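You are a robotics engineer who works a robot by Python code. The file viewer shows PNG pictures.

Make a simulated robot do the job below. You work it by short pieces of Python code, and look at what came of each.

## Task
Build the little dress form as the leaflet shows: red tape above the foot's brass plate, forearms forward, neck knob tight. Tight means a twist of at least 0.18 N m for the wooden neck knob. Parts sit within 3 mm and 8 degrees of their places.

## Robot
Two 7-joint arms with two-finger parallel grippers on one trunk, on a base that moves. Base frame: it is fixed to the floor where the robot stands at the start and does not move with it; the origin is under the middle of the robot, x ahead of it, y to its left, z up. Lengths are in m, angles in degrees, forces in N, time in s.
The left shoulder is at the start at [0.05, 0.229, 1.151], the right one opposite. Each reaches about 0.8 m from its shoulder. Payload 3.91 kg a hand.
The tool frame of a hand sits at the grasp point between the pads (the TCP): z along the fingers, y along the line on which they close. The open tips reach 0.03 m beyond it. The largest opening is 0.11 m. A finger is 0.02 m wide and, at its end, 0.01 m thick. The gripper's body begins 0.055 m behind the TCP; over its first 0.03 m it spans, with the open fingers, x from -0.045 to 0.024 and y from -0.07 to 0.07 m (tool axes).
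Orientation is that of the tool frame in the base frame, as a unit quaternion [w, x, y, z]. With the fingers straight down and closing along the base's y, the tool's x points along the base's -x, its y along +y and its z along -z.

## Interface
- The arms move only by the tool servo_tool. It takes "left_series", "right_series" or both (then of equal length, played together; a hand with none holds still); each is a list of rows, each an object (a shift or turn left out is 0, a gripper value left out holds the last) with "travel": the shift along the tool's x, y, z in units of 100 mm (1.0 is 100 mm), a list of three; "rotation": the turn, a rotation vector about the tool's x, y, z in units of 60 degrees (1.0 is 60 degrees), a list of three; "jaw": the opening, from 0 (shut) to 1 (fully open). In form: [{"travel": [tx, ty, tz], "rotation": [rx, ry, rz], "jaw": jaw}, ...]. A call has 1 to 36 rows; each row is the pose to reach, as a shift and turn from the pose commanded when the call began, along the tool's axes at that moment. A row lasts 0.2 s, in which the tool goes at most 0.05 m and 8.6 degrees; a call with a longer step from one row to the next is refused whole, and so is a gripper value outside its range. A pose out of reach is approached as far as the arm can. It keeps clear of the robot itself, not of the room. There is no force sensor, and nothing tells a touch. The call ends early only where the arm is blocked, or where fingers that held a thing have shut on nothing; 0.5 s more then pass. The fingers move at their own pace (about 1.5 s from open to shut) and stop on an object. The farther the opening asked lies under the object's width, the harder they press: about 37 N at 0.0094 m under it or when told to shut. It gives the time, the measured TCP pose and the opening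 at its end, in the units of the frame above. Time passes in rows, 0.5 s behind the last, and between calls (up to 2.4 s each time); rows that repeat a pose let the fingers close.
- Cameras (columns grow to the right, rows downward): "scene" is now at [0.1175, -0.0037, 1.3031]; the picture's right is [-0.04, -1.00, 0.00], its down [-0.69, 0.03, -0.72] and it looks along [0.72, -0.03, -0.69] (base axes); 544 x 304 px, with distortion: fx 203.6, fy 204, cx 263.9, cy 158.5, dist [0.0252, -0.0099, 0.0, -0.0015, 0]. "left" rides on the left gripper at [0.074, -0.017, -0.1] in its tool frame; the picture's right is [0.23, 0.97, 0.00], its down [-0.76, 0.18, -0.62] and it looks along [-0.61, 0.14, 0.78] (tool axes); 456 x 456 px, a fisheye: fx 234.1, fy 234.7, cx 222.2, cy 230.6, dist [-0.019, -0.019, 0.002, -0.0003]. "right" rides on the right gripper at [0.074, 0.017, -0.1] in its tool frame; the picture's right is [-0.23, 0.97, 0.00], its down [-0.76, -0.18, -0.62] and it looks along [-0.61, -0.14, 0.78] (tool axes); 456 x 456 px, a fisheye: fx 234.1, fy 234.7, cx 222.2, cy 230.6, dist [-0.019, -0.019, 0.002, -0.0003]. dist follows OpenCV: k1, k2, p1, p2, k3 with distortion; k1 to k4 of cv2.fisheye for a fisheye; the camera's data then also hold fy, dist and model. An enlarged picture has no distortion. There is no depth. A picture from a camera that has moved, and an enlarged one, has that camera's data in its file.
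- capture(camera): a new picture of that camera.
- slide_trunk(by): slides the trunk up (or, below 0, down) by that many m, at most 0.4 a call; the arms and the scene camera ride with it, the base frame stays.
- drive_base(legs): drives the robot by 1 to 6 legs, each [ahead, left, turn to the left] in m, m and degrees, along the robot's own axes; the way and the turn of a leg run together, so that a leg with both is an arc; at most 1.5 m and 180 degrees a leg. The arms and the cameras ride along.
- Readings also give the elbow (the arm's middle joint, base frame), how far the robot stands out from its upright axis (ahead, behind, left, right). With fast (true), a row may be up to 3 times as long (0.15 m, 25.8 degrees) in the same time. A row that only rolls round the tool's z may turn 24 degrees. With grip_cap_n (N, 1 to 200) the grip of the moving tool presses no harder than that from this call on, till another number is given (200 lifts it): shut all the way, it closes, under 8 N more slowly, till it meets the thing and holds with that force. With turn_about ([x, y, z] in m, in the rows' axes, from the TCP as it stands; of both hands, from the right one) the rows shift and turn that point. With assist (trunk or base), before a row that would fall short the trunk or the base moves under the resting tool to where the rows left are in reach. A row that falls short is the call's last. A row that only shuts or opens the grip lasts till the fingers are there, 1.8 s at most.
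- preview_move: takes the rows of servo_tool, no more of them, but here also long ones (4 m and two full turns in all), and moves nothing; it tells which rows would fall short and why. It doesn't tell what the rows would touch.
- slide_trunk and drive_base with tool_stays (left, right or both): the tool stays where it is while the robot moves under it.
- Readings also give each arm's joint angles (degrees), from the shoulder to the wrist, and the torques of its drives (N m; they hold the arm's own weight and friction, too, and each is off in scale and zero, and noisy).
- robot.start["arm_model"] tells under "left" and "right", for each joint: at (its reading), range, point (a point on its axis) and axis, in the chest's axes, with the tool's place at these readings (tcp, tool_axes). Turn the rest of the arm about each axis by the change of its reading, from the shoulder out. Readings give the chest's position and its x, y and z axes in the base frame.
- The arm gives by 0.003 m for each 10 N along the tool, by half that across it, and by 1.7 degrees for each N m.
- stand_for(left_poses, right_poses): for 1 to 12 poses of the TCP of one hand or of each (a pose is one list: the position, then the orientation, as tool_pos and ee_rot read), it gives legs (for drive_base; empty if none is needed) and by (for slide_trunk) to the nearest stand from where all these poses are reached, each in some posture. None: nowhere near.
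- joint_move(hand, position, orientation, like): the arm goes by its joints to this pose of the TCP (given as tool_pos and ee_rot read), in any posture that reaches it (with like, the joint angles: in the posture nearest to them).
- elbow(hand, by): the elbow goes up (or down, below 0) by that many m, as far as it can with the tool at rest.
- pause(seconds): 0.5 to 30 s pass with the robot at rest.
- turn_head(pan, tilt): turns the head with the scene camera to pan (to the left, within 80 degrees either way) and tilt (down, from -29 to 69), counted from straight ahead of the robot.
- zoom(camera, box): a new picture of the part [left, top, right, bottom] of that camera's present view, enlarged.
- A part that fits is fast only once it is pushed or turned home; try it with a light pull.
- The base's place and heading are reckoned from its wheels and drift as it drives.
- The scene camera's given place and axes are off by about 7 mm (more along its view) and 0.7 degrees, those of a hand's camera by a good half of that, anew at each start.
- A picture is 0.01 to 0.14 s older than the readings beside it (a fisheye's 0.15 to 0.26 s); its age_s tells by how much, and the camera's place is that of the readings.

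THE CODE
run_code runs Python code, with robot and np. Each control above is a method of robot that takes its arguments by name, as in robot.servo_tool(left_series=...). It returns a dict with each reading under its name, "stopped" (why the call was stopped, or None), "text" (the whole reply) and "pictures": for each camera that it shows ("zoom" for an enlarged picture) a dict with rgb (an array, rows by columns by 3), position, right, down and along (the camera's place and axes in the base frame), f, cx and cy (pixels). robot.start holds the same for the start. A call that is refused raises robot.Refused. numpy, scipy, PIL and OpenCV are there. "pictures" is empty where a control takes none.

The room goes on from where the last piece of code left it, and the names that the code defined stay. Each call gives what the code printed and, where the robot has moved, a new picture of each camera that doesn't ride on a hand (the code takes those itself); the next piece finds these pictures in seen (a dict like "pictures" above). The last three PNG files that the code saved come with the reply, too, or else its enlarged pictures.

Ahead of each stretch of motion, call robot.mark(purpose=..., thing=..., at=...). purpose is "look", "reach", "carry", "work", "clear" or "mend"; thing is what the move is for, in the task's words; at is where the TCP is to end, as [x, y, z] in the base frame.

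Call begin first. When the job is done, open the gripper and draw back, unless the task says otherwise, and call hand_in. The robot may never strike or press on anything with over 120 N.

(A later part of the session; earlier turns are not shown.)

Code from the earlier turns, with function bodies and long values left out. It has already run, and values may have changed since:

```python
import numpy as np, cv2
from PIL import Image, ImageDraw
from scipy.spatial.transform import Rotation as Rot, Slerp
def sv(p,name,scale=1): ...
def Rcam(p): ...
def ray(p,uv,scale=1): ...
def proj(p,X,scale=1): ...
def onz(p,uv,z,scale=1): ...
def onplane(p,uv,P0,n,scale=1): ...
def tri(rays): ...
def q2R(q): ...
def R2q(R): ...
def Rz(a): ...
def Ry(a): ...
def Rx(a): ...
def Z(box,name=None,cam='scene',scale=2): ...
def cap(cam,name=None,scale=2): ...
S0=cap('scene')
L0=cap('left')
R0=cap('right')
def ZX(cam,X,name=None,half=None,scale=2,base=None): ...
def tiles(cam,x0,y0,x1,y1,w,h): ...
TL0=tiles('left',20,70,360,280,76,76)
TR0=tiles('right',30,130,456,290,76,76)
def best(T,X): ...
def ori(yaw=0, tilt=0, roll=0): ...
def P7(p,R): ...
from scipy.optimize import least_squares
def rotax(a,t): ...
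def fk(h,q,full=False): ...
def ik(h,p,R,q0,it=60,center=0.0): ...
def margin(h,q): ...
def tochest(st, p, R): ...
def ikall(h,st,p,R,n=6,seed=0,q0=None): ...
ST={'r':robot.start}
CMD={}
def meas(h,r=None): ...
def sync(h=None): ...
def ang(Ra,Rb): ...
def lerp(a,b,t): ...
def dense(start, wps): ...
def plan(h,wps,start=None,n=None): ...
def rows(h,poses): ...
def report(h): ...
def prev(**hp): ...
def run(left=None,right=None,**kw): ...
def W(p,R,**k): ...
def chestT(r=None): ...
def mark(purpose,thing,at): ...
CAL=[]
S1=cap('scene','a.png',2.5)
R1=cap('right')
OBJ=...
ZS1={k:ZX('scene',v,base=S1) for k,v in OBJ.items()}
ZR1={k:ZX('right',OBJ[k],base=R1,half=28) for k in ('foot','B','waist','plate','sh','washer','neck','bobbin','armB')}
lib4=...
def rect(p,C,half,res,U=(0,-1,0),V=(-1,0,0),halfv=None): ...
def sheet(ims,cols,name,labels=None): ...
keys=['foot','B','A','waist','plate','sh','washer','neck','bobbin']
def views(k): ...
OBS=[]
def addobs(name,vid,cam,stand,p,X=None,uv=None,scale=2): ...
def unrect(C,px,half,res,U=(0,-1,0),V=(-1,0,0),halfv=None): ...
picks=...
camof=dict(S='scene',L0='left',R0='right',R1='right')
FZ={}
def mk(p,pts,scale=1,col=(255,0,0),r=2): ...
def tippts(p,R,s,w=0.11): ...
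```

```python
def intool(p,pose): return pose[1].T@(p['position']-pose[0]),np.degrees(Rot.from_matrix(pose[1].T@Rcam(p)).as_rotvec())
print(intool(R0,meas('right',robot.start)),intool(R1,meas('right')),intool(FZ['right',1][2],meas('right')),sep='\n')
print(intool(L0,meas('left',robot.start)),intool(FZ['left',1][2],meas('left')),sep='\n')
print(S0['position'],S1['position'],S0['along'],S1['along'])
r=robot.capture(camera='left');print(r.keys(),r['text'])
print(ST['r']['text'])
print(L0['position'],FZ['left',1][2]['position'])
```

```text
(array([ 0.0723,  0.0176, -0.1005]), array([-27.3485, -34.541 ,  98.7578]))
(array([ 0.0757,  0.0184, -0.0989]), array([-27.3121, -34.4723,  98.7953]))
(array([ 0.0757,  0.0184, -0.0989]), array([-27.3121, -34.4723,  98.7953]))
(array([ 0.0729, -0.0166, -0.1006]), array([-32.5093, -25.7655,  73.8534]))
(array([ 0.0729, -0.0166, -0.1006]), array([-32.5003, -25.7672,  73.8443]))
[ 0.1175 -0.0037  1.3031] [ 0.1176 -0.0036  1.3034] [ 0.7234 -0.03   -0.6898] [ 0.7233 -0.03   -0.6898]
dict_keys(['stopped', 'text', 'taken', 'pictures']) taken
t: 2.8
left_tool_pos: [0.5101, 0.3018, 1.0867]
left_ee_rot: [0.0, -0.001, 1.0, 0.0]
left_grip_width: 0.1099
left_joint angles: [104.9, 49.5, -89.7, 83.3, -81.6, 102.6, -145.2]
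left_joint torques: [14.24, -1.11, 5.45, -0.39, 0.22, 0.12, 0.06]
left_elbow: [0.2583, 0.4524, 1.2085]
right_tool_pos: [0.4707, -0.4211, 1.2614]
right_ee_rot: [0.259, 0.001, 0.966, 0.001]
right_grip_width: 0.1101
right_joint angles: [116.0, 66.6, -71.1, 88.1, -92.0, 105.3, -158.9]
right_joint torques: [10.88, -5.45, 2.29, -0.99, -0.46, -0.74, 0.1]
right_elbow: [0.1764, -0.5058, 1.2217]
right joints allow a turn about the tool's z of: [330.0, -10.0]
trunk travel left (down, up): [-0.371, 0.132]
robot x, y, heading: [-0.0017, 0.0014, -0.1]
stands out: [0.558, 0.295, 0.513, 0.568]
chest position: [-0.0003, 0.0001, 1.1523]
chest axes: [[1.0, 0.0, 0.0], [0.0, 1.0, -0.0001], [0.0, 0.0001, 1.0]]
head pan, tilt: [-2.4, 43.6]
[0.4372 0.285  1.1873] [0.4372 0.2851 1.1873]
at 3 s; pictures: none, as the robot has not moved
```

```python
lib5=r'''
MOUNT={'left':(np.array([0.074,-0.017,-0.1]),Rot.from_rotvec(np.radians([-32.505,-25.766,73.85])).as_matrix()),
       'right':(np.array([0.074,0.017,-0.1]),Rot.from_rotvec(np.radians([-27.33,-34.507,98.777])).as_matrix())}
CAMS=['scene','left','right']
def rv(v): return Rot.from_rotvec(v).as_matrix()
def BA(verbose=True):
    global DEL,PTS,STD,FING,VIEWD
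    cnt={}
    for o in OBS: cnt[o[0]]=cnt.get(o[0],0)+1
    obs=[o for o in OBS if cnt[o[0]]>1]
    names=sorted({o[0] for o in obs});vids=sorted({o[1] for o in obs}|{f[0] for f in FSC});stands=sorted({o[3] for o in obs})
    x0=[np.zeros(18),np.zeros(3),np.zeros(6*len(vids)),np.zeros(3*len(stands))]
    x0.append(np.concatenate([tri([(o[4]['position'],o[4]['R']@o[5]) for o in obs if o[0]==n])[0] for n in names]))
    ix=np.cumsum([len(a) for a in x0])[:-1]
    oc=np.array([CAMS.index(o[2]) for o in obs]);ov=np.array([vids.index(o[1]) for o in obs]);os_=np.array([stands.index(o[3]) for o in obs]);on=np.array([names.index(o[0]) for o in obs])
    OP=np.array([o[4]['position'] for o in obs]);OR=np.array([o[4]['R'] for o in obs]);OD=np.array([o[5] for o in obs])
    def res(x,parts=False):
        d,fg,v,s,P=np.split(x,ix);d=d.reshape(3,6);v=v.reshape(-1,6);s=s.reshape(-1,3);P=P.reshape(-1,3)
        dR=rv(d[:,3:]);vR=rv(v[:,3:]);sR=rv(np.c_[np.zeros((len(s),2)),s[:,2]])
        # world -> this stand's reckoned frame
        X=np.einsum('nij,nj->ni',sR[os_],P[on]-PIV)+PIV+np.c_[s[os_,:2],np.zeros(len(obs))]
        c=OP+np.einsum('nij,nj->ni',OR,d[oc,:3])+v[ov,:3]
        D=np.einsum('nij,nj->ni',vR[ov]@OR@dR[oc],OD)
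        e=np.cross(X-c,D);r1=e/(0.00012+0.0004*np.linalg.norm(X-c,axis=1))[:,None]
        r2=[]
        for h,sx,sy,w,dd in FHAND:
            k=CAMS.index(h);Xf=np.array([sx*(0.01+fg[0]),sy*(w/2+fg[1]),0.03+fg[2]]);m=MOUNT[h]
            r2.append(np.cross(Xf-m[0]-m[1]@d[k,:3],m[1]@dR[k]@dd)/0.00025)
        for vid,cam,pp,pose,sx,sy,w,dd in FSC:
            k=CAMS.index(cam);j=vids.index(vid);Xf=pose[0]+pose[1]@np.array([sx*(0.01+fg[0]),sy*(w/2+fg[1]),0.03+fg[2]])
            r2.append(np.cross(Xf-pp['position']-pp['R']@d[k,:3]-v[j,:3],vR[j]@pp['R']@dR[k]@dd)/0.0015)
        pr=np.r_[(d/np.array([[.005]*3+[.01]*3,[.003]*3+[.006]*3,[.003]*3+[.006]*3])).ravel(),fg/0.0007,(v/np.array([.0007]*3+[.0008]*3)).ravel(),(s/np.array([[1e-6]*3 if k==0 else [.02,.02,.03] for k in stands])).ravel()]
        if parts: return e,np.array(r2)
        return np.r_[r1.ravel(),np.ravel(r2),pr]
    sol=least_squares(res,np.concatenate(x0),x_scale=1e-3,loss='soft_l1',f_scale=2.5)
    d,fg,v,s,P=np.split(sol.x,ix);sd=np.sqrt(np.diag(np.linalg.inv(sol.jac.T@sol.jac)));sds=np.split(sd,ix)
    DEL={c:d.reshape(3,6)[i] for i,c in enumerate(CAMS)};PTS=dict(zip(names,P.reshape(-1,3)));STD=dict(zip(stands,s.reshape(-1,3)));FING=fg;VIEWD=dict(zip(vids,v.reshape(-1,6)))
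    e,r2=res(sol.x,True)
    if verbose:
        for i,c in enumerate(CAMS): print(c,(DEL[c][:3]*1e3).round(1),np.degrees(DEL[c][3:]).round(2),'+-',(sds[0][6*i:6*i+3]*1e3).round(1),np.degrees(sds[0][6*i+3:6*i+6]).round(2))
        print('finger',fg*1e3,'cost',sol.cost,'max fing',np.abs(r2).max().round(1),{k:(v*[1e3,1e3,57.3]).round(2) for k,v in STD.items()})
        if verbose>1:
            for n,sp in zip(names,sds[4].reshape(-1,3)): print(n,PTS[n],(sp*1e3).round(1))
        print('big',[(o[0],o[1],round(np.linalg.norm(x)*1e3,1)) for o,x in zip(obs,e) if np.linalg.norm(x)>0.0006])
PIV=np.array([0.62,-0.05,0])
def cor(p,cam,vid=None):
    d=DEL[cam];R=Rcam(p);q=dict(p);q['position']=p['position']+R@d[:3];R=R@rv(d[3:])
    if vid in VIEWD: q['position']=q['position']+VIEWD[vid][:3];R=rv(VIEWD[vid][3:])@R
    q['right'],q['down'],q['along']=R.T;return q
def setpose(p,pos,R):
    q=dict(p);q['position']=np.array(pos);q['right'],q['down'],q['along']=R.T;return q
def toolcam(p,h,pose=None):
    m=MOUNT[h];d=DEL[h];pos=m[0]+m[1]@d[:3];R=m[1]@rv(d[3:])
    if pose is not None: pos=pose[0]+pose[1]@pos;R=pose[1]@R
    return setpose(p,pos,R)
def here(X,stand):
    s=STD[stand];return rv([0,0,s[2]])@(np.array(X)-PIV)+PIV+np.array([s[0],s[1],0])
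def camray(p,uv,scale=1): return Rcam(p).T@ray(p,uv,scale)[1]
'''
open('lib5.py','w').write(lib5); exec(lib5)
FHAND=[]
for h,sy,a,b in [('left',-1,(334,155),(336,328)),('left',1,(291,139),(206,294)),('right',-1,(272,186),(352,326)),('right',1,(185,206),(188,376))]:
    for sx,uv in ((1,a),(-1,b)): FHAND.append((h,sx,sy,0.11,camray(FZ[h,sy][2],uv,1.25)))
FSC=[]
for i,sx,uv in [(0,1,(292,198)),(0,-1,(315,167)),(3,1,(266,219)),(3,-1,(246,182)),(2,1,(262,213))]:
    h,sy,p,R,w,pic=CAL[i];FSC.append(('S0','scene',dict(position=pic['position'],R=Rcam(pic)),(p,R),sx,sy,w,camray(pic,uv)))
BA(2)
OBJ['front']=np.array([0.585,-0.042,0.797]);ZS1['front']=ZS1['foot'];ZR1['front']=ZR1['foot']
def cviews(k): return [(n,cor(p,camof[n],n)) for n,p in views(k)]
OBJ['hookF']=onz(S1,(402,474),0.82,2.5);ZS1['hookF']=ZS1['armF']
ks=['front','arbor','hookF']
sheet([rect(p,OBJ[k],0.045,0.0003) for k in ks for n,p in views(k)],4,'a.png',[k+' '+n for k in ks for n,p in views(k)])
```

```text
scene [ 0.7 -1.1  0.7] [-0.64  0.13 -0.66] +- [1.4 1.7 1.3] [0.2  0.12 0.09]
left [-0.9  2.4  3.7] [-0.16  0.43  0.15] +- [0.4 0.7 1.2] [0.21 0.15 0.09]
right [ 4.1 -5.1 -3.2] [ 0.02 -0.03  0.17] +- [0.4 0.6 1.2] [0.18 0.12 0.07]
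finger [-0.2467  0.1924 -0.1082] cost 14.864116839375285 max fing 2.2 {0: array([-0., -0.,  0.])}
A [0.6532 0.4263 0.8135] [1.8 1.5 2.6]
B [0.6433 0.1312 0.812 ] [1.8 1.  2.2]
bobbin [ 0.7647 -0.1677  0.7899] [1.9 1.  2.2]
foot [ 0.6252 -0.0478  0.8243] [1.5 0.8 1.8]
neck [ 0.4792 -0.5363  0.8046] [1.7 1.2 2.2]
plate [0.8248 0.2788 0.7921] [2.2 1.2 2.6]
sh [0.9176 0.0074 0.8273] [2.4 1.1 2.6]
waist [0.7897 0.1227 0.8267] [1.9 0.9 2.2]
washer [ 0.8854 -0.1543  0.7885] [2.2 1.1 2.5]
big []
at 3 s; pictures: a.png
```

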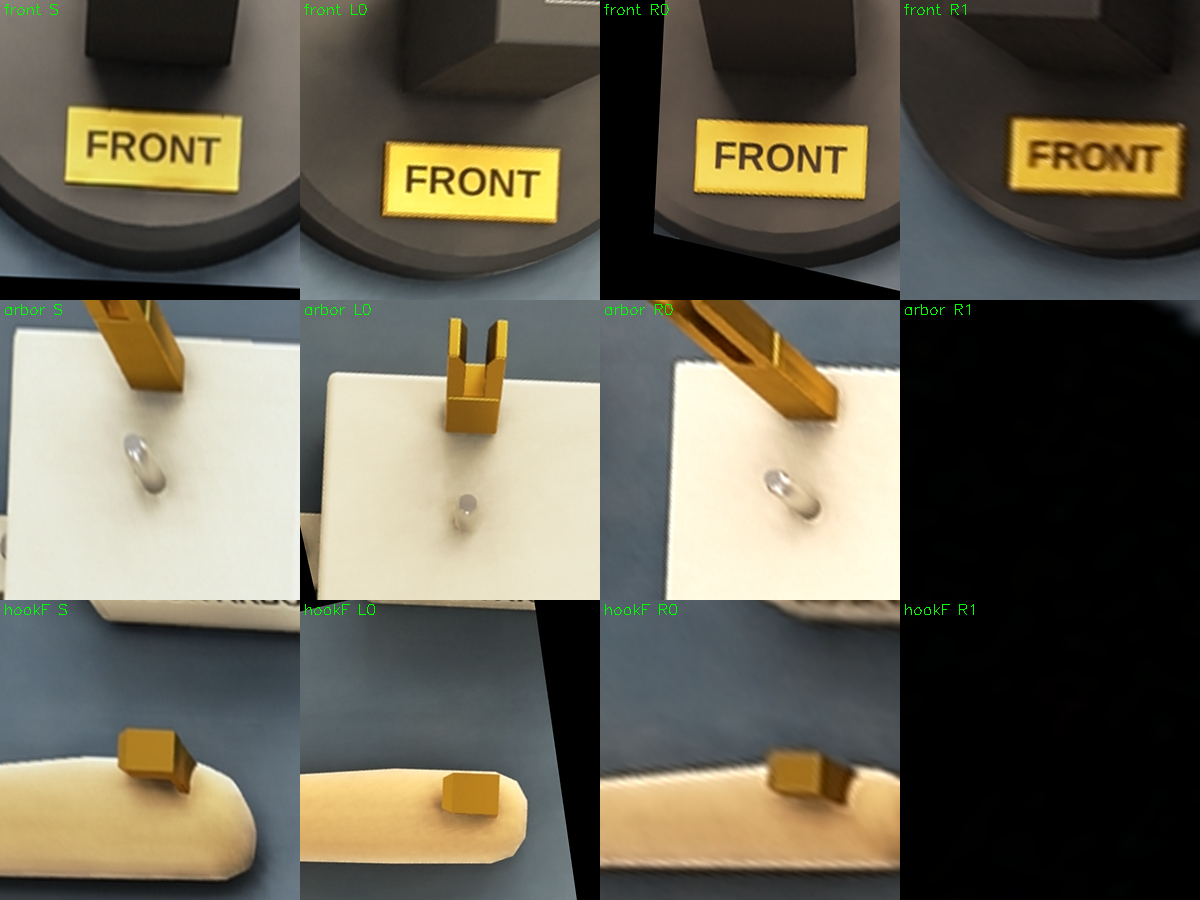

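```python
for nm,k,pk in [('frNL','front',[(65,183),(382,215),(694,192),(1008,190)]),('frNR','front',[(239,192),(557,223),(865,200),(1181,198)]),('frFL','front',[(69,107),(386,141),(697,119),(1011,117)]),('frFR','front',[(242,116),(560,149),(868,126),(1184,124)]),
                ('fork','arbor',[(183,391),(497,434),(837,420),None]),('hookF','hookF',[(148.5,754),(474.5,794),(800,773),None])]:
    for (n,p),px in zip(views(k),pk):
        if px: addobs(nm,n,camof[n],0,p,X=unrect(OBJ[k],px,0.045,0.0003))
BA(2)
def gridim(im,C,half,res,step,halfv=None,U=(0,-1,0),V=(-1,0,0),col=(0,255,0),alpha=0.35,rel=False):
    im=np.ascontiguousarray(im);o=im.copy();m,n=im.shape[:2];U=np.array(U);V=np.array(V);tx=[]
    for ax,(D,N) in enumerate(((U,n),(V,m))):
        sg=1 if rel else np.sign(D[np.argmax(np.abs(D))]);c=0 if rel else float(np.array(C)@D)*sg
        for k in range(int(np.floor((c-N/2*res)/step)),int(np.ceil((c+N/2*res)/step))+1):
            t=int(round(N/2+(k*step-c)*sg/res))
            if ax==0: cv2.line(o,(t,0),(t,m),col,1);tx.append((f'{k*step*1e3:.0f}',(t+2,m-4)))
            else: cv2.line(o,(0,t),(n,t),col,1);tx.append((f'{k*step*1e3:.0f}',(2,t-2)))
    im=cv2.addWeighted(o,alpha,im,1-alpha,0)
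    for s,p in tx: cv2.putText(im,s,p,0,0.4,col,1)
    return im
def grect(p,C,half,res,step=0.01,rel=False,**k): return gridim(rect(p,C,half,res,**k),C,half,res,step,rel=rel,**k)
pm=cor(Z([70,90,340,220]),'scene','S')
sv(grect(pm,[0.75,0.15,0.778],0.48,0.0008,0.05,halfv=0.34),'a.png')
pl=cor(Z([140,80,340,280],cam='left'),'left','L0')
sv(grect(pl,[0.68,0.36,0.795],0.25,0.0005,0.05),'b.png')
pc=cor(ZS1['collar'],'scene','S')
pL=cor(Z([0,215,50,265],cam='left'),'left','L0');pR=cor(ZX('right',[0.96,-0.12,0.81],base=R1,half=28),'right','R1')
sheet([grect(q,[0.95,-0.22,0.805],0.15,0.00025,0.02,halfv=0.04) for q in (pc,pL,pR)],1,'c.png')
```

```text
scene [ 0.5 -0.9  0.9] [-0.62  0.14 -0.66] +- [1.2 1.6 1.3] [0.19 0.11 0.08]
left [-0.8  2.4  3.6] [-0.14  0.37  0.15] +- [0.4 0.6 1.2] [0.2  0.13 0.08]
right [ 4.  -5.1 -3.3] [0.01 0.01 0.17] +- [0.4 0.6 1.2] [0.18 0.11 0.07]
finger [-0.239   0.222  -0.1174] cost 17.714764745548408 max fing 2.2 {0: array([-0., -0., -0.])}
A [0.6526 0.4257 0.8143] [1.6 1.4 2.3]
B [0.6427 0.131  0.8128] [1.7 0.9 2. ]
bobbin [ 0.764  -0.1675  0.7907] [1.8 0.9 2.1]
foot [ 0.6248 -0.0478  0.8249] [1.4 0.7 1.7]
fork [0.6353 0.2614 0.8091] [1.4 0.9 1.9]
frFL [ 0.5932 -0.0204  0.7919] [1.5 0.7 1.8]
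frFR [ 0.5909 -0.0724  0.7919] [1.5 0.7 1.8]
frNL [ 0.571  -0.0194  0.7917] [1.4 0.7 1.7]
frNR [ 0.5685 -0.0716  0.7919] [1.5 0.7 1.7]
hookF [0.4975 0.2815 0.8141] [1.2 0.8 1.7]
neck [ 0.4793 -0.5361  0.8047] [1.7 1.2 2.1]
plate [0.8239 0.2785 0.793 ] [2.  1.1 2.4]
sh [0.9167 0.0074 0.8281] [2.3 1.  2.5]
waist [0.789  0.1226 0.8274] [1.7 0.8 2.1]
washer [ 0.8845 -0.1541  0.7894] [2.1 0.9 2.4]
big []
at 3 s; pictures: a.png, b.png, c.png
```

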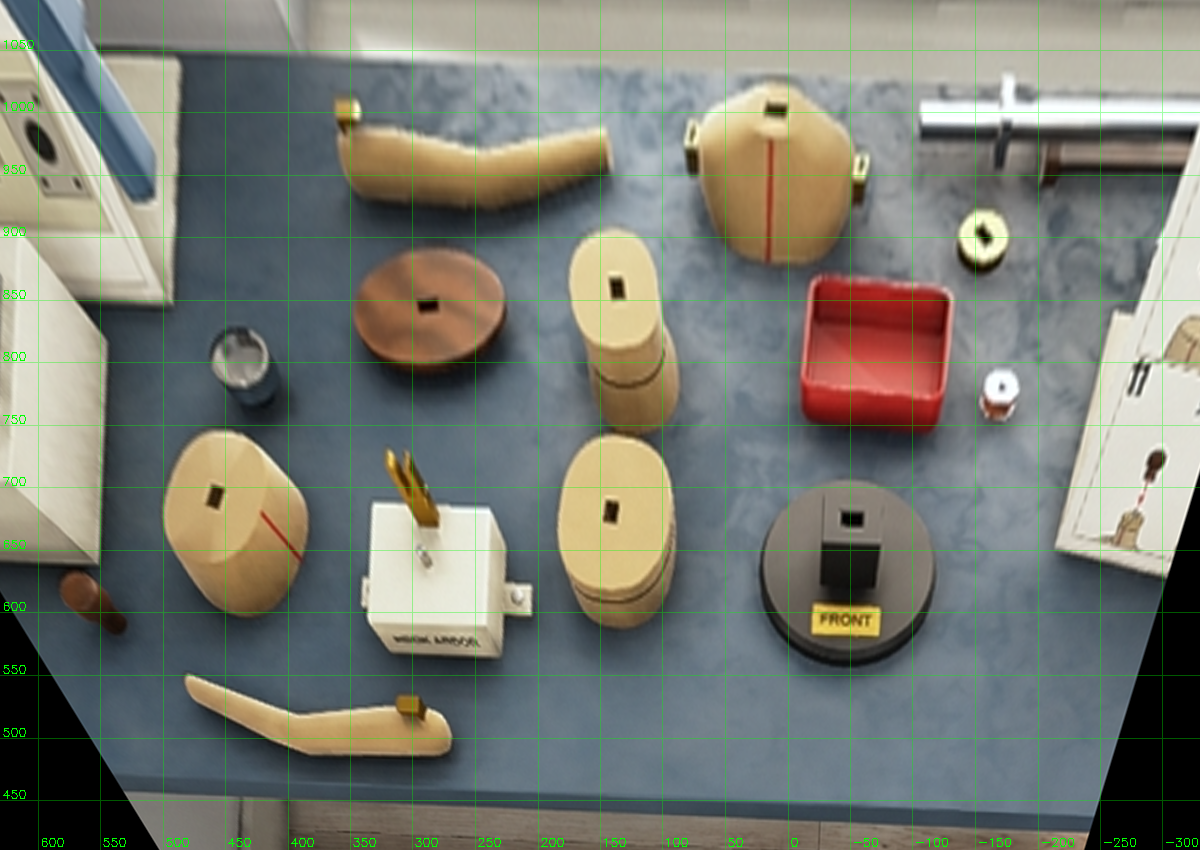

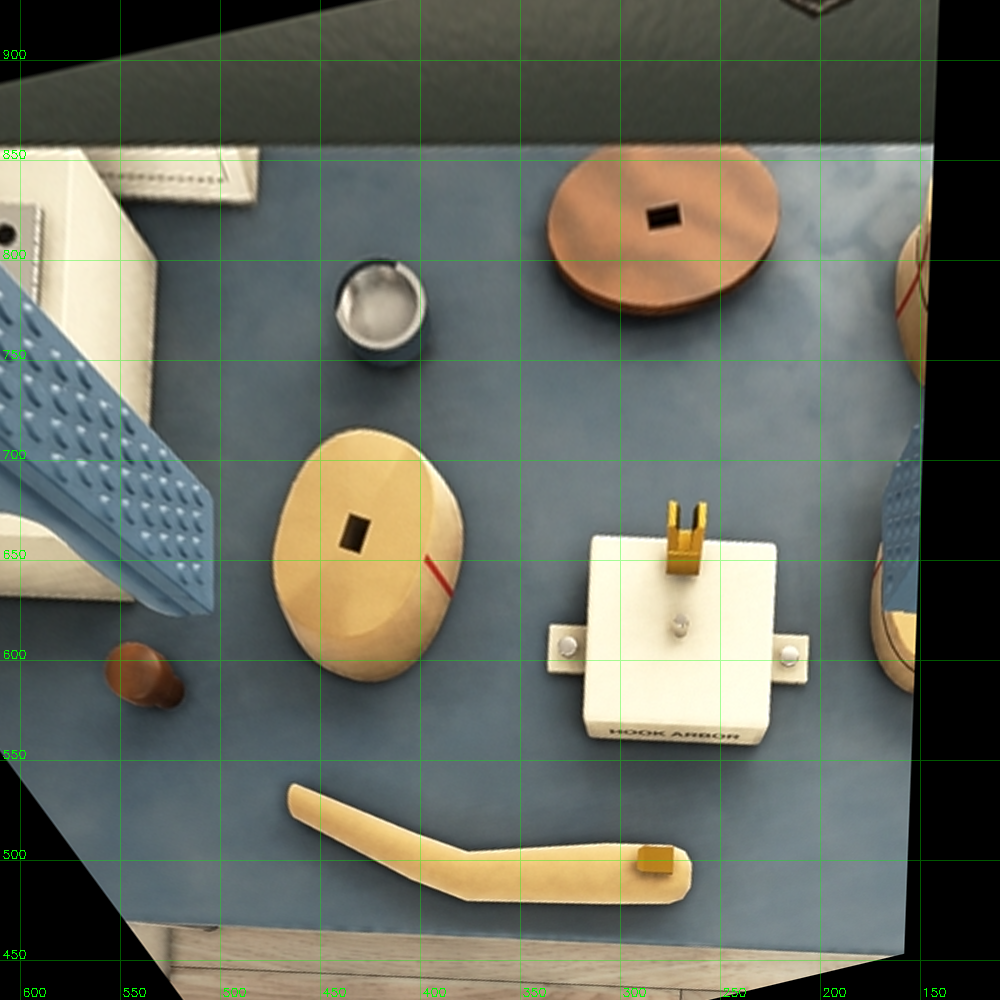

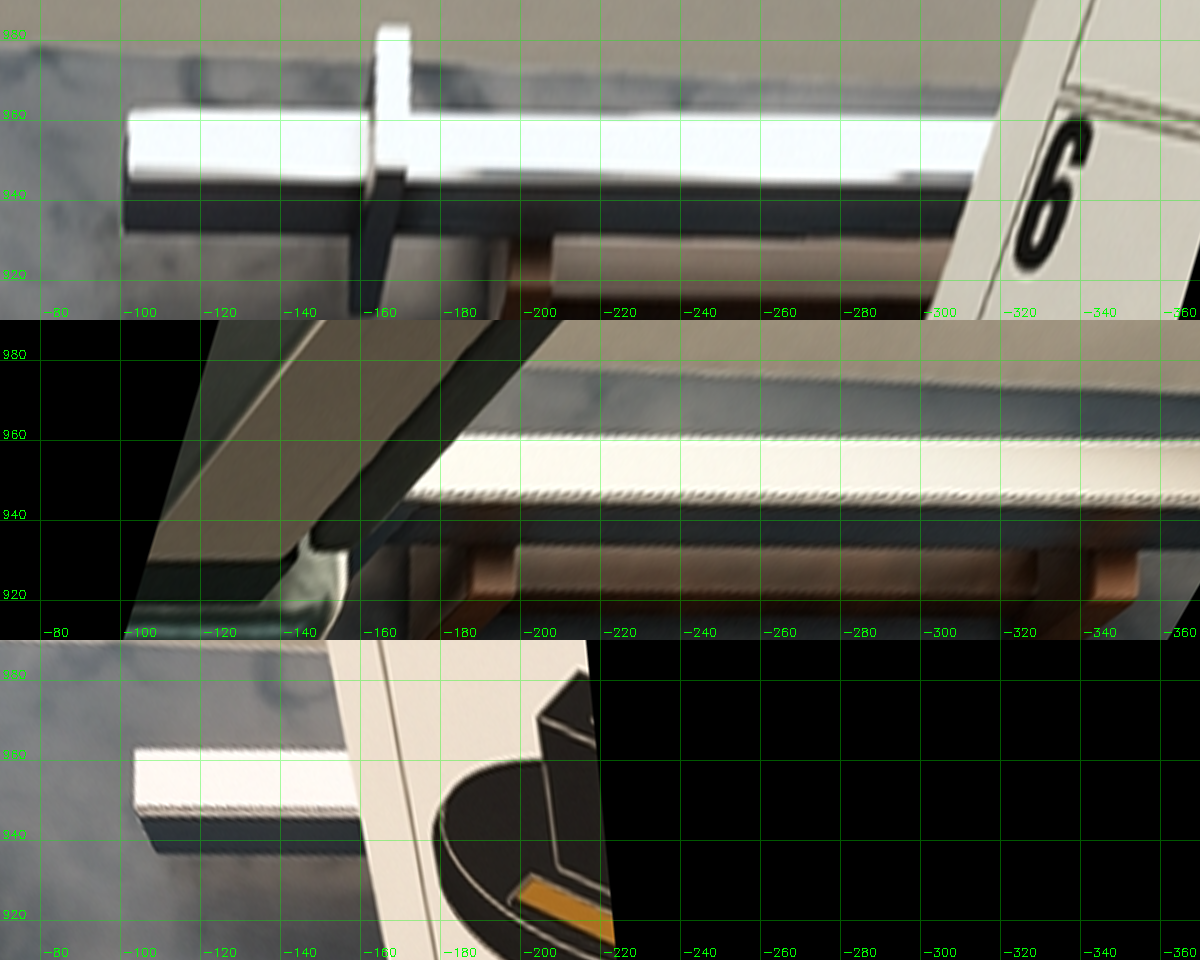

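```python
for nm,kw in dict(
 a=dict(left_poses=[P7([0.956,-0.26,0.82],ori(-90,0))]),
 a2=dict(left_poses=[P7([0.956,-0.26,0.82],ori(90,0))]),
 b=dict(left_poses=[P7([1.05,0.23,1.15],ori(0,90))],right_poses=[P7([1.05,-0.23,1.15],ori(0,90))]),
 c=dict(left_poses=[P7([1.1,0.23,1.15],ori(0,90))],right_poses=[P7([1.1,-0.23,1.15],ori(0,90))]),
 c2=dict(left_poses=[P7([1.0,0.23,1.15],ori(0,90))],right_poses=[P7([1.0,-0.23,1.15],ori(0,90))]),
 d=dict(left_poses=[P7([1.0,-0.26,0.82],ori(-90,0))]),
 e=dict(left_poses=[P7([1.05,-0.26,0.82],ori(-90,0))]),
 f=dict(right_poses=[P7([0.9,-0.65,0.82],ori(0,0))]),
 ).items():
    r=robot.stand_for(**kw);print(nm,r['text'].replace('\n',' '))
p=Z([120,0,340,60],None,'right'); 
p=Z([100,0,260,100],None,'left'); sv(p['rgb'][::-1,::-1],'a.png',2)
p=Z([400,100,544,304],'b.png')
```

```text
a legs: [[0.225, -0.225, 0.0], [0.0, 0.0, -60.0]] by: -0.1
a2 legs: [[0.225, -0.225, 0.0], [0.0, 0.0, -60.0]] by: -0.1
b legs: [[0.3, 0.0, 0.0]] by: 0.0
c legs: [[0.3, 0.0, 0.0]] by: 0.0
c2 legs: [[0.3, 0.0, 0.0]] by: 0.0
d legs: [[0.225, -0.225, 0.0], [0.0, 0.0, -60.0]] by: -0.1
e legs: None by: None
f legs: [[0.225, -0.375, 0.0], [0.0, 0.0, 30.0]] by: -0.1
at 3 s; pictures: scene, a.png, b.png
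```

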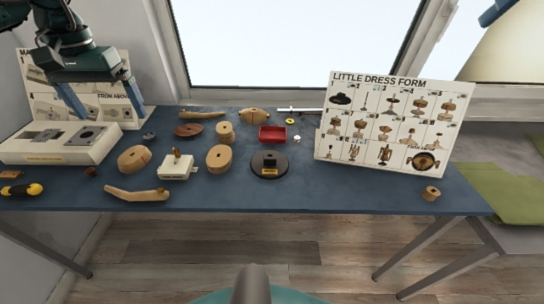

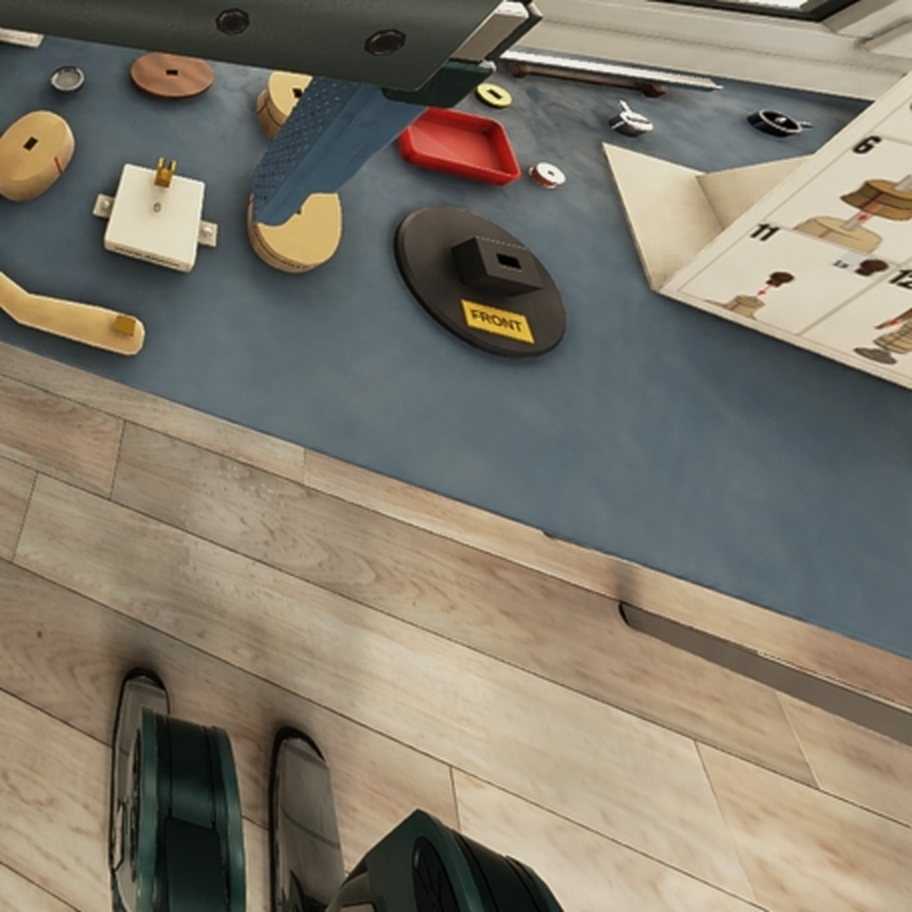

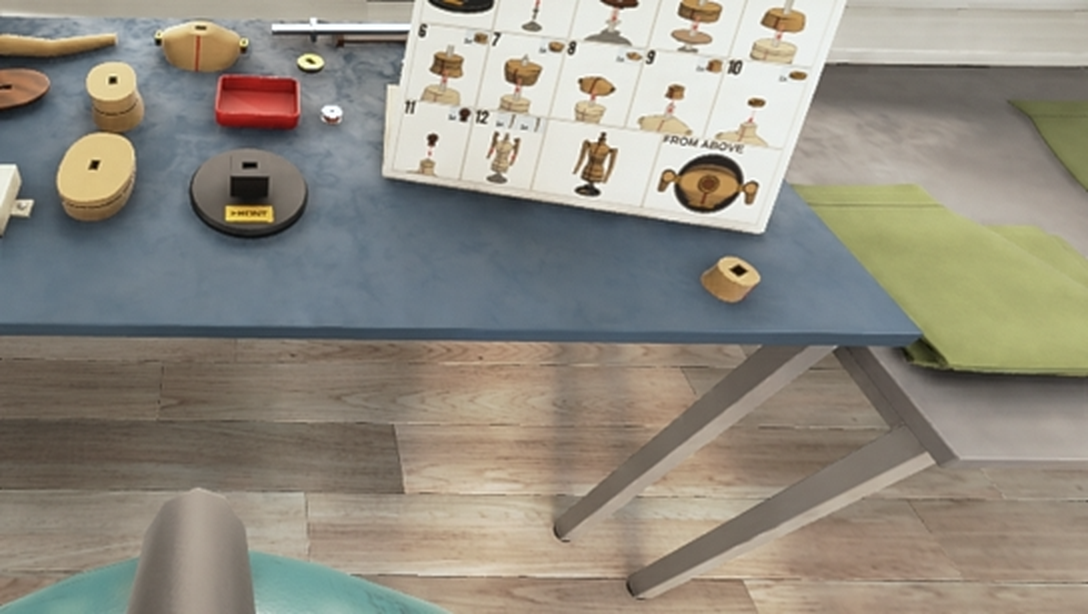

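```python
cS1=cor(S1,'scene','S');cR1=cor(R1,'right','R1')
zz=[Z([280,70,380,126]),Z([430,60,520,111]),ZX('right',[0.787,-0.236,1.05],base=R1),ZX('right',[0.683,-0.64,1.05],base=R1)]
TLc,e=tri([ray(cS1,(829,178),2.5),ray(cR1,(911-286,911-560),2)]);print(TLc,e)
TRc,e=tri([ray(cS1,(1188,207),2.5),ray(cR1,(911-675,911-523),2)]);print(TRc,e)
BLc=onz(cS1,(786,397),0.78,2.5);BRc=onz(cS1,(1105,443),0.78,2.5);print(BLc,BRc)
BOARD=np.array([(BLc*(1-a)+BRc*a)*(1-b)+(TLc*(1-a)+TRc*a)*b for a in np.linspace(0,1,22) for b in np.linspace(0,1,16)])
def segd(P,a,b):
    t=np.clip((P-a)@(b-a)/max((b-a)@(b-a),1e-12),0,1);return np.linalg.norm(P-a-t[:,None]*(b-a),axis=1).min()
def armpts(h,st,q):
    p,R,pts,ax=fk(h,q,True);C=Rz(st[2]);o=np.array([st[0],st[1],st[3]]);return C@p+o,C@R,pts@C.T+o
def clear(h,st,q,P=None):
    P=BOARD if P is None else P
    p,R,pts=armpts(h,st,q)
    return dict(up=round(segd(P,pts[1],pts[3])-0.06,3),fore=round(segd(P,pts[3],pts[5])-0.05,3),wr=round(segd(P,pts[5],p-R[:,2]*0.10)-0.045,3),cam=round(segd(P,p+R@[0.08,0,-0.11],p+R@[0.06,0,-0.15])-0.035,3))
def elbow_sweep(h,st,p,R,q0=None):
    # all postures along the self-motion
    pc,Rc=tochest(st,p,R);out=[]
    sols=ikall(h,st,p,R,n=1,q0=q0) or ikall(h,st,p,R,n=6)
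    return sols
for st in [(0.24,-0.2,-45,1.15),(0.24,-0.15,-45,1.15),(0.24,-0.1,-45,1.15),(0.225,-0.1,-60,1.15),(0.24,-0.25,-45,1.2),(0.24,-0.3,-45,1.25),(0.24,-0.1,-50,1.05),(0.26,-0.2,-30,1.15)]:
    for yaw in (-90,90):
        for m,q,el in elbow_sweep('left',st,[0.956,-0.255,0.82],ori(yaw,0))[:1]: print(st,yaw,round(m),q,el,clear('left',st,q))
sheet([np.asarray(z['rgb']) for z in zz],2,'a.png')
```

```text
[ 0.7835 -0.2502  1.0433] [0.002142034259514899, 0.0021420342595148017]
[ 0.6933 -0.6582  1.0421] [0.0012712797003053215, 0.001271279700305253]
[ 0.651  -0.2141  0.78  ] [ 0.5519 -0.6266  0.78  ]
(0.24, -0.2, -45, 1.15) -90 25 [ 89.   4. 122.  51.  69.  64.  84.] [ 0.68 -0.26  1.13] {'up': np.float64(0.072), 'fore': np.float64(-0.006), 'wr': np.float64(0.132), 'cam': np.float64(0.161)}
(0.24, -0.2, -45, 1.15) 90 40 [ 73.  50. -88.  51. -92.  75. -44.] [ 0.74 -0.06  1.09] {'up': np.float64(0.14), 'fore': np.float64(0.063), 'wr': np.float64(0.132), 'cam': np.float64(0.163)}
(0.24, -0.15, -45, 1.15) -90 3 [ 93.   9. 144.  41.  42.  60. 100.] [ 0.7  -0.2   1.15] {'up': np.float64(0.088), 'fore': np.float64(0.011), 'wr': np.float64(0.131), 'cam': np.float64(0.16)}
(0.24, -0.15, -45, 1.15) 90 39 [ 75.  41. -89.  41. -91.  76. -44.] [ 0.74 -0.06  1.09] {'up': np.float64(0.141), 'fore': np.float64(0.065), 'wr': np.float64(0.133), 'cam': np.float64(0.164)}
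(0.24, -0.1, -45, 1.15) -90 20 [ 73.  26. -75.  22.  77. -79. -50.] [ 0.72 -0.08  1.07] {'up': np.float64(0.119), 'fore': np.float64(0.043), 'wr': np.float64(0.128), 'cam': np.float64(0.157)}
(0.24, -0.1, -45, 1.15) 90 20 [ 76.  27. -88.  22. -91.  77. -50.] [ 0.72 -0.08  1.08] {'up': np.float64(0.123), 'fore': np.float64(0.049), 'wr': np.float64(0.131), 'cam': np.float64(0.162)}
(0.225, -0.1, -60, 1.15) -90 28 [ 86.  14. 119.  48.  73.  67.  90.] [ 0.68 -0.24  1.12] {'up': np.float64(0.072), 'fore': np.float64(-0.02), 'wr': np.float64(0.129), 'cam': np.float64(0.158)}
(0.225, -0.1, -60, 1.15) 90 41 [ 70.  58. -85.  48. -90.  74. -41.] [ 0.75 -0.05  1.09] {'up': np.float64(0.147), 'fore': np.float64(0.068), 'wr': np.float64(0.13), 'cam': np.float64(0.162)}
(0.24, -0.25, -45, 1.2) -90 29 [ 78.   6. 113.  51.  85.  66.  77.] [ 0.68 -0.3   1.13] {'up': np.float64(0.062), 'fore': np.float64(-0.01), 'wr': np.float64(0.13), 'cam': np.float64(0.161)}
(0.24, -0.25, -45, 1.2) 90 46 [ 65.  54. -85.  51. -92.  69. -48.] [ 0.73 -0.08  1.12] {'up': np.float64(0.131), 'fore': np.float64(0.055), 'wr': np.float64(0.131), 'cam': np.float64(0.162)}
(0.24, -0.3, -45, 1.25) -90 35 [ 70.  12. 111.  46.  93.  65.  73.] [ 0.69 -0.31  1.14] {'up': np.float64(0.063), 'fore': np.float64(0.002), 'wr': np.float64(0.132), 'cam': np.float64(0.162)}
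(0.24, -0.3, -45, 1.25) 90 44 [ 57.  55. -82.  46. -90.  63. -55.] [ 0.72 -0.12  1.15] {'up': np.float64(0.118), 'fore': np.float64(0.043), 'wr': np.float64(0.131), 'cam': np.float64(0.162)}
(0.24, -0.1, -50, 1.05) -90 28 [ 83.  46. -84.  48.  86. -87. -38.] [ 0.75 -0.03  1.03] {'up': np.float64(0.154), 'fore': np.float64(0.078), 'wr': np.float64(0.13), 'cam': np.float64(0.16)}
(0.24, -0.1, -50, 1.05) 90 30 [ 87.  46. -93.  48. -88.  85. -38.] [ 0.76 -0.03  1.04] {'up': np.float64(0.155), 'fore': np.float64(0.076), 'wr': np.float64(0.13), 'cam': np.float64(0.161)}
(0.26, -0.2, -30, 1.15) -90 26 [ 73.  20. -74.  28.  74. -80. -53.] [ 0.71 -0.09  1.07] {'up': np.float64(0.112), 'fore': np.float64(0.04), 'wr': np.float64(0.131), 'cam': np.float64(0.16)}
(0.26, -0.2, -30, 1.15) 90 26 [ 76.  21. -90.  28. -92.  77. -52.] [ 0.71 -0.09  1.08] {'up': np.float64(0.117), 'fore': np.float64(0.045), 'wr': np.float64(0.133), 'cam': np.float64(0.164)}
at 3 s; pictures: a.png
```

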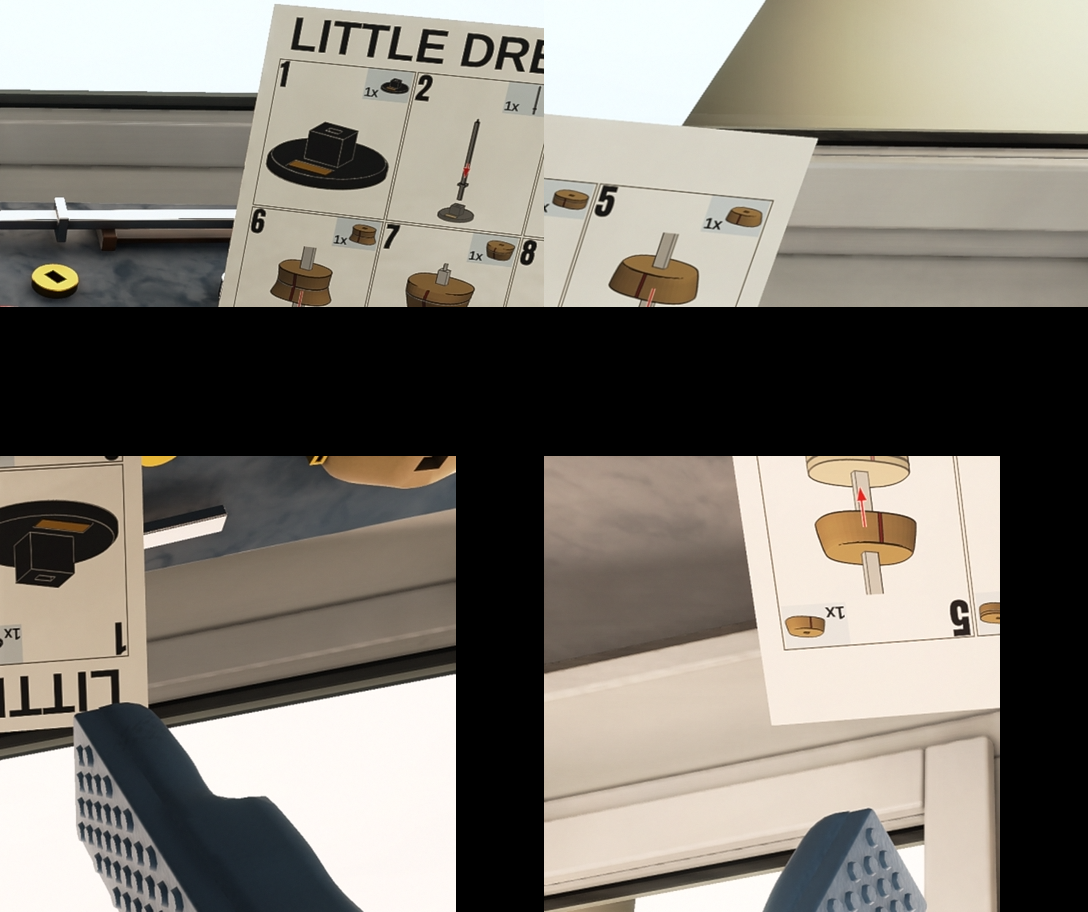

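```python
sheet([grect(cor(R0,'right'),[0.3,-0.4,0],0.9,0.003,0.2),grect(cor(L0,'left'),[0.3,0.5,0],0.9,0.003,0.2)],2,'a.png')
p,R=meas('left');m=MOUNT['left']
box=np.array([m[0]+m[1]@np.array([a,b,c]) for a in (-.021,.021) for b in (-.021,.021) for c in (0,-.025)]);print(box)
body=np.array([[x,y,z] for x in (-.045,.024) for y in (-.07,.07) for z in (-.055,-.085)])
z=cor(Z([10,0,170,125]),'scene')
im=mk(z,p+np.r_[box,body]@R.T,2,r=3);sv(im,'b.png')
```

```text
[[ 0.0853 -0.0412 -0.0869]
 [ 0.1004 -0.0447 -0.1065]
 [ 0.0532 -0.0338 -0.1131]
 [ 0.0684 -0.0373 -0.1326]
 [ 0.0948 -0.0002 -0.0869]
 [ 0.1099 -0.0038 -0.1065]
 [ 0.0627  0.0072 -0.1131]
 [ 0.0779  0.0036 -0.1327]]
at 3 s; pictures: a.png, b.png
```

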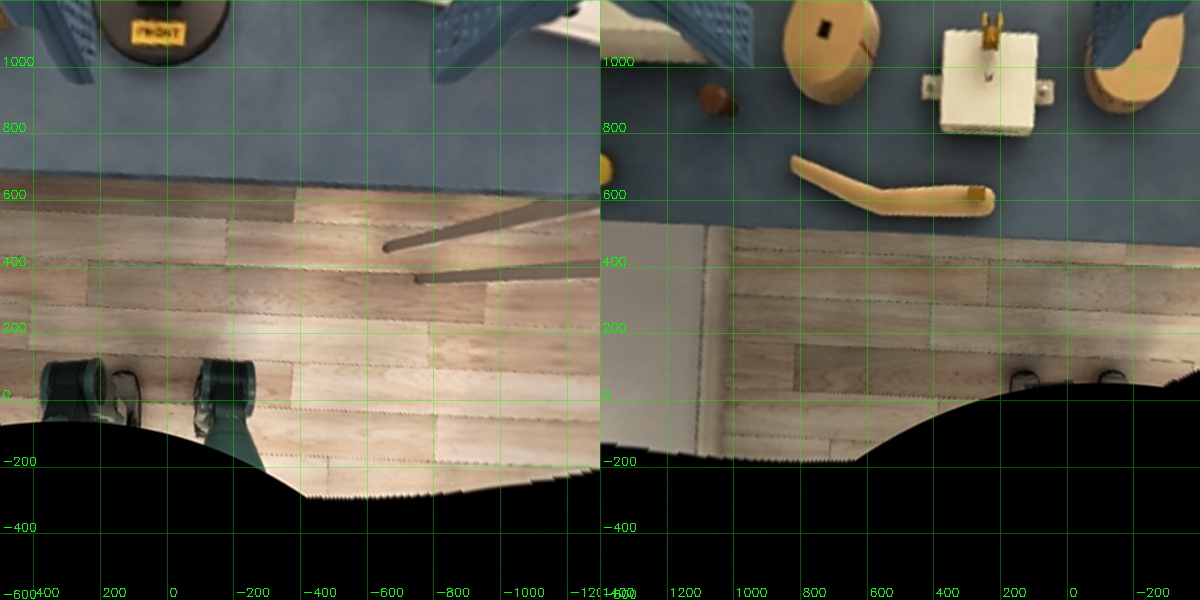

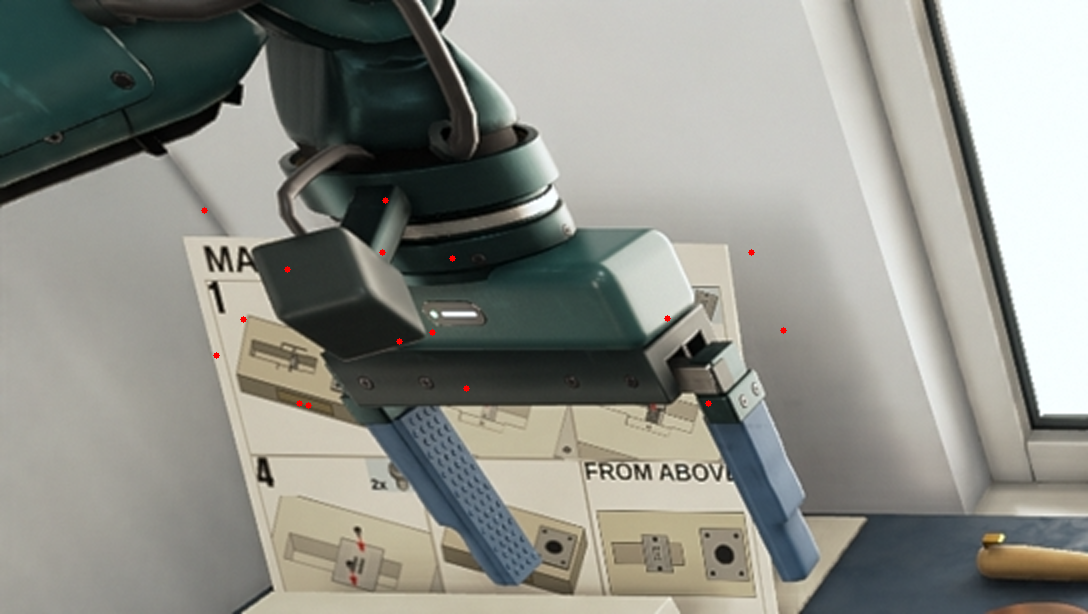

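```python
for hd in (-30,):
  for d in (0.72,0.76,0.78):
    C=Rz(hd);o=np.array([0.3,0,1.15])
    r=robot.stand_for(left_poses=[P7(o+C@[0.05,0.229,0]+[d,0,0],ori(0,90))],right_poses=[P7(o+C@[0.05,-0.229,0]+[d,0,0],ori(0,90))]);print(d,r['text'].replace('\n',' '))
def track(h,st,poses,q0,center=0.05,P=None,every=1):
    q=np.array(q0,float);out=[]
    for i,ps in enumerate(poses):
        pc,Rc=tochest(st,ps[0],ps[1]);q,e,a=ik(h,pc,Rc,q,it=24,center=center);out.append(q)
        if every and (i%every==0 or i==len(poses)-1): print(i,ps[0],q.round(0),'err',round(e*1e3,1),round(a,1),'el',armpts(h,st,q)[2][3].round(2),'clr',min(clear(h,st,q,P).values()))
    return out
st1=(0.235,-0.12,-48,1.152)
qB=[83,46,-84,48,86,-87,-38]
pre=(np.array([0.90,-0.19,1.11]),ori(-90,20))
s=ikall('left',st1,*pre,n=1,q0=qB);print(s)
ps=plan('left',[W([0.956,-0.225,0.90],ori(-90,0)),W([0.956,-0.225,0.82],ori(-90,0))],start=pre)
qs=track('left',st1,ps,s[0][1],every=3)
for st2 in [st1,(0.1,-0.12,-48,1.152),(0.2,0,-20,1.152),(0.2,0.0,0,1.152),(0.15,-0.1,-20,1.152),(0.22,0.05,-25,1.152)]:
    print(st2,ikall('left',st2,[0.605,-0.047,0.95],ori(-2.5,90),n=3,q0=qs[-1]))
    print('    plate',ikall('left',st2,[0.822,0.29,0.81],ori(-82,37),n=1,q0=qs[-1]))
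```

```text
0.72 legs: None by: None
0.76 legs: None by: None
0.78 legs: None by: None
[(21.14048343891453, array([103.,  70., -81.,  79., 101., -94., -31.]), array([0.73, 0.1 , 1.18]))]
0 [ 0.9043 -0.1927  1.094 ] [101.  70. -82.  78. 100. -93. -31.] err 0.0 0.0 el [0.73 0.09 1.18] clr 0.164
3 [ 0.933  -0.2106  0.9861] [ 91.  62. -88.  69.  94. -87. -35.] err 0.0 0.0 el [0.74 0.05 1.16] clr 0.119
6 [ 0.9558 -0.2249  0.8702] [ 80.  49. -90.  50.  90. -80. -41.] err 0.0 0.0 el [ 0.75 -0.02  1.11] clr 0.094
8 [ 0.956 -0.225  0.82 ] [ 74.  46. -88.  44.  89. -75. -44.] err 0.0 0.0 el [ 0.74 -0.03  1.09] clr 0.085
(0.235, -0.12, -48, 1.152) []
    plate [(20.203206935564324, array([ 133.,  127., -118.,   44.,  102.,  -92., -111.]), array([0.55, 0.26, 1.03]))]
(0.1, -0.12, -48, 1.152) []
    plate []
(0.2, 0, -20, 1.152) [(20.470966486228022, array([ -3.,   9., -51., 124., -78., -73.,  64.]), array([0.33, 0.23, 0.84])), (20.47076199839104, array([ -5.,   7., -49., 124., -79., -70.,  64.]), array([0.32, 0.23, 0.84]))]
    plate [(41.138045801352916, array([ 33.,  60., -33.,  57., 105., -74., -86.]), array([0.51, 0.41, 1.02]))]
(0.2, 0.0, 0, 1.152) [(26.05042733511784, array([ 11.,   3., -66., 112., -69., -70.,  65.]), array([0.32, 0.23, 0.85])), (25.967435127579858, array([ 11.,   3., -66., 112., -69., -70.,  65.]), array([0.32, 0.23, 0.85]))]
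    plate [(5.498626211894714, array([  68.,   19.,  -45.,    7.,   88.,  -81., -104.]), array([0.53, 0.32, 1.06]))]
(0.15, -0.1, -20, 1.152) [(11.238944424673377, array([ -4.,  31., -41., 133., -63., -72.,  72.]), array([0.32, 0.24, 0.88])), (11.23802415167944, array([-16.,  15., -27., 133., -66., -54.,  62.]), array([0.24, 0.19, 0.86]))]
    plate []
(0.22, 0.05, -25, 1.152) [(25.27879396608516, array([ -3.,   3., -54., 119., -85., -77.,  64.]), array([0.36, 0.24, 0.84])), (25.27877097765267, array([ -3.,   2., -53., 119., -85., -77.,  64.]), array([0.36, 0.24, 0.84]))]
    plate [(50.09506937988384, array([ 18.,  71., -32.,  74., 114., -60., -78.]), array([0.53, 0.48, 1.05]))]
at 3 s; pictures: scene
```

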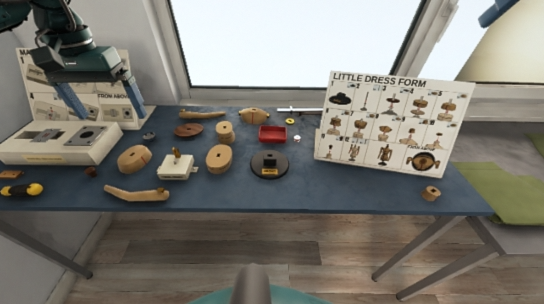

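```python
pc,Rc=tochest(st1,*pre);cp,cR=chestT();tp=cp+cR@pc;tR=cR@Rc;print(tp)
mark('reach','pole',tp)
try:
    r=robot.joint_move(hand='left',position=[float(x) for x in tp],orientation=R2q(tR),like=[103,70,-81,79,101,-94,-31]);ST['r']=r;CMD['left']=(tp,tR);report('left')
except robot.Refused as e: print('refused',e)
```

```text
[0.4967 0.4474 1.1103]
t=9.0 left p=[0.4985 0.4468 1.1102] err_mm=[ 1.8 -0.6 -0.1] err_deg=[-0.1   0.07  0.21] grip=0.1099 stopped=None
   q [99.9, 70.3, -77.6, 78.9, 100.0, -94.9, -30.4] tau [10.78, -0.67, 5.5, 0.46, 0.45, 0.38, 0.02] elbow [0.1715, 0.5155, 1.1776] chest [-0.0002, 0.0, 1.1524]
at 9 s; pictures: scene
```

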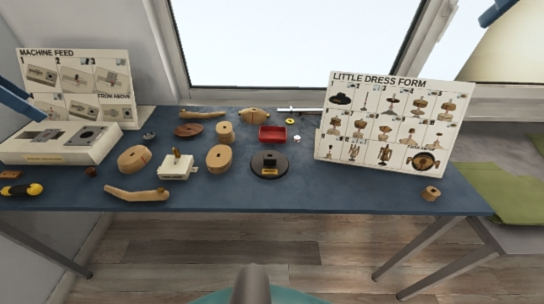

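```python
L1=cap('left'); sv(L1['rgb'][::-1,::-1],'a.png',2)
p=ZX('left',[0.85,-0.5,0.8],base=L1,half=28); sv(p['rgb'][::-1,::-1],'b.png',2)
lib6=r'''
def findhole(p,C,half=0.02,res=0.0001,show=False):
    # dark rectangular hole in a level face near C; returns centre, yaw of long side from +y, size
    im=rect(p,C,half,res);g=cv2.GaussianBlur(im[...,0].astype(np.float32),(0,0),1.5);n=g.shape[0]
    gb=cv2.blur(g,(61,61));gb[(cv2.erode(im.max(2),np.ones((65,65),np.uint8))==0)&(gb<1)]=255;k=n//4
    iy,ix=np.unravel_index(np.argmin(gb[k:-k,k:-k]),(n-2*k,n-2*k));iy+=k;ix+=k
    yy,xx=np.mgrid[:n,:n];rr=np.hypot(yy-iy,xx-ix)*res
    bg=np.median(g[(rr>0.0125)&(rr<0.015)]);fg=np.percentile(g[rr<0.005],70)
    m=(g<fg+(bg-fg)*0.58).astype(np.uint8);m=cv2.morphologyEx(m,cv2.MORPH_OPEN,np.ones((5,5),np.uint8))
    _,lab=cv2.connectedComponents(m);m=(lab==lab[iy,ix]).astype(np.uint8)
    c=max(cv2.findContours(m,cv2.RETR_EXTERNAL,cv2.CHAIN_APPROX_NONE)[0],key=len)[:,0].astype(float)
    (cx,cy),(w,h),a=cv2.minAreaRect(c.astype(np.float32))
    def f(x):
        d=(c-x[:2])@np.array([[np.cos(x[4]),-np.sin(x[4])],[np.sin(x[4]),np.cos(x[4])]]);return np.maximum(np.abs(d[:,0])-x[2]/2,np.abs(d[:,1])-x[3]/2)
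    s=least_squares(f,[cx,cy,w,h,np.radians(a)],loss='soft_l1');cx,cy,w,h,a=s.x;a=np.degrees(a)
    cv2.polylines(im,[np.round(cv2.boxPoints(((cx,cy),(w,h),a))).astype(np.int32)],True,(0,255,0),1)
    if w<h: w,h,a=h,w,a+90
    return dict(c=unrect(C,(cx,cy),half,res),yaw=(-a+90)%180-90,size=np.array([w,h])*res*1e3,rms=float(np.sqrt(np.mean(s.fun**2))*res*1e3),im=im)
def survey(cam,vid,stand,keys,name='c.png',base=None,add=True,half=0.02):
    base=base or cap(cam);ims=[];out={}
    for k in keys:
        X=here(PTS[k],stand) if stand in STD else PTS[k]
        p=ZX(cam,X,base=cor(base,cam),half=None if cam=='scene' else 32);pc=cor(p,cam)
        try: f=findhole(pc,X,half=half)
        except Exception as e: print(k,'fail',e);continue
        ok=f['rms']<0.25 and 15<f['size'][0]<19.5 and 9<f['size'][1]<13.5
        print(k,f['c'],'d',((f['c']-X)*1e3).round(1),'yaw',round(f['yaw'],1),f['size'].round(1),round(f['rms'],2),ok);ims.append(cv2.resize(f['im'],(300,300)));f['pic']=p;out[k]=f
        if ok and add: addobs(k,vid,cam,stand,p,uv=proj(pc,f['c'])[0],scale=1)
    if ims: sheet(ims,4,name,list(out))
    return out
'''
open('lib6.py','w').write(lib6); exec(lib6)
o=survey('left','L1',0,['foot','A','B','waist','plate','sh','washer'],base=L1)
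```

```text
foot [ 0.6295 -0.0479  0.8249] d [ 4.7 -0.1  0. ] yaw 14.8 [41.6 10.9] 0.81 False
A [0.6447 0.423  0.8143] d [-7.9 -2.7  0. ] yaw 71.8 [16.4 10.6] 0.04 True
B [0.6354 0.1317 0.8128] d [-7.2  0.7  0. ] yaw 82.5 [16.4 10.7] 0.04 True
waist [0.7775 0.1262 0.8274] d [-11.5   3.5   0. ] yaw -82.6 [16.2 10.6] 0.06 True
plate [0.8111 0.279  0.793 ] d [-12.8   0.6   0. ] yaw 9.7 [16.7 10.6] 0.05 True
sh [0.9151 0.0073 0.8281] d [-1.6 -0.1  0. ] yaw 0.5 [39.6 28.8] 5.05 False
washer [ 0.8701 -0.1449  0.7894] d [-14.4   9.2   0. ] yaw -53.6 [15.4 10.7] 0.76 False
at 9 s; pictures: a.png, b.png, c.png
```

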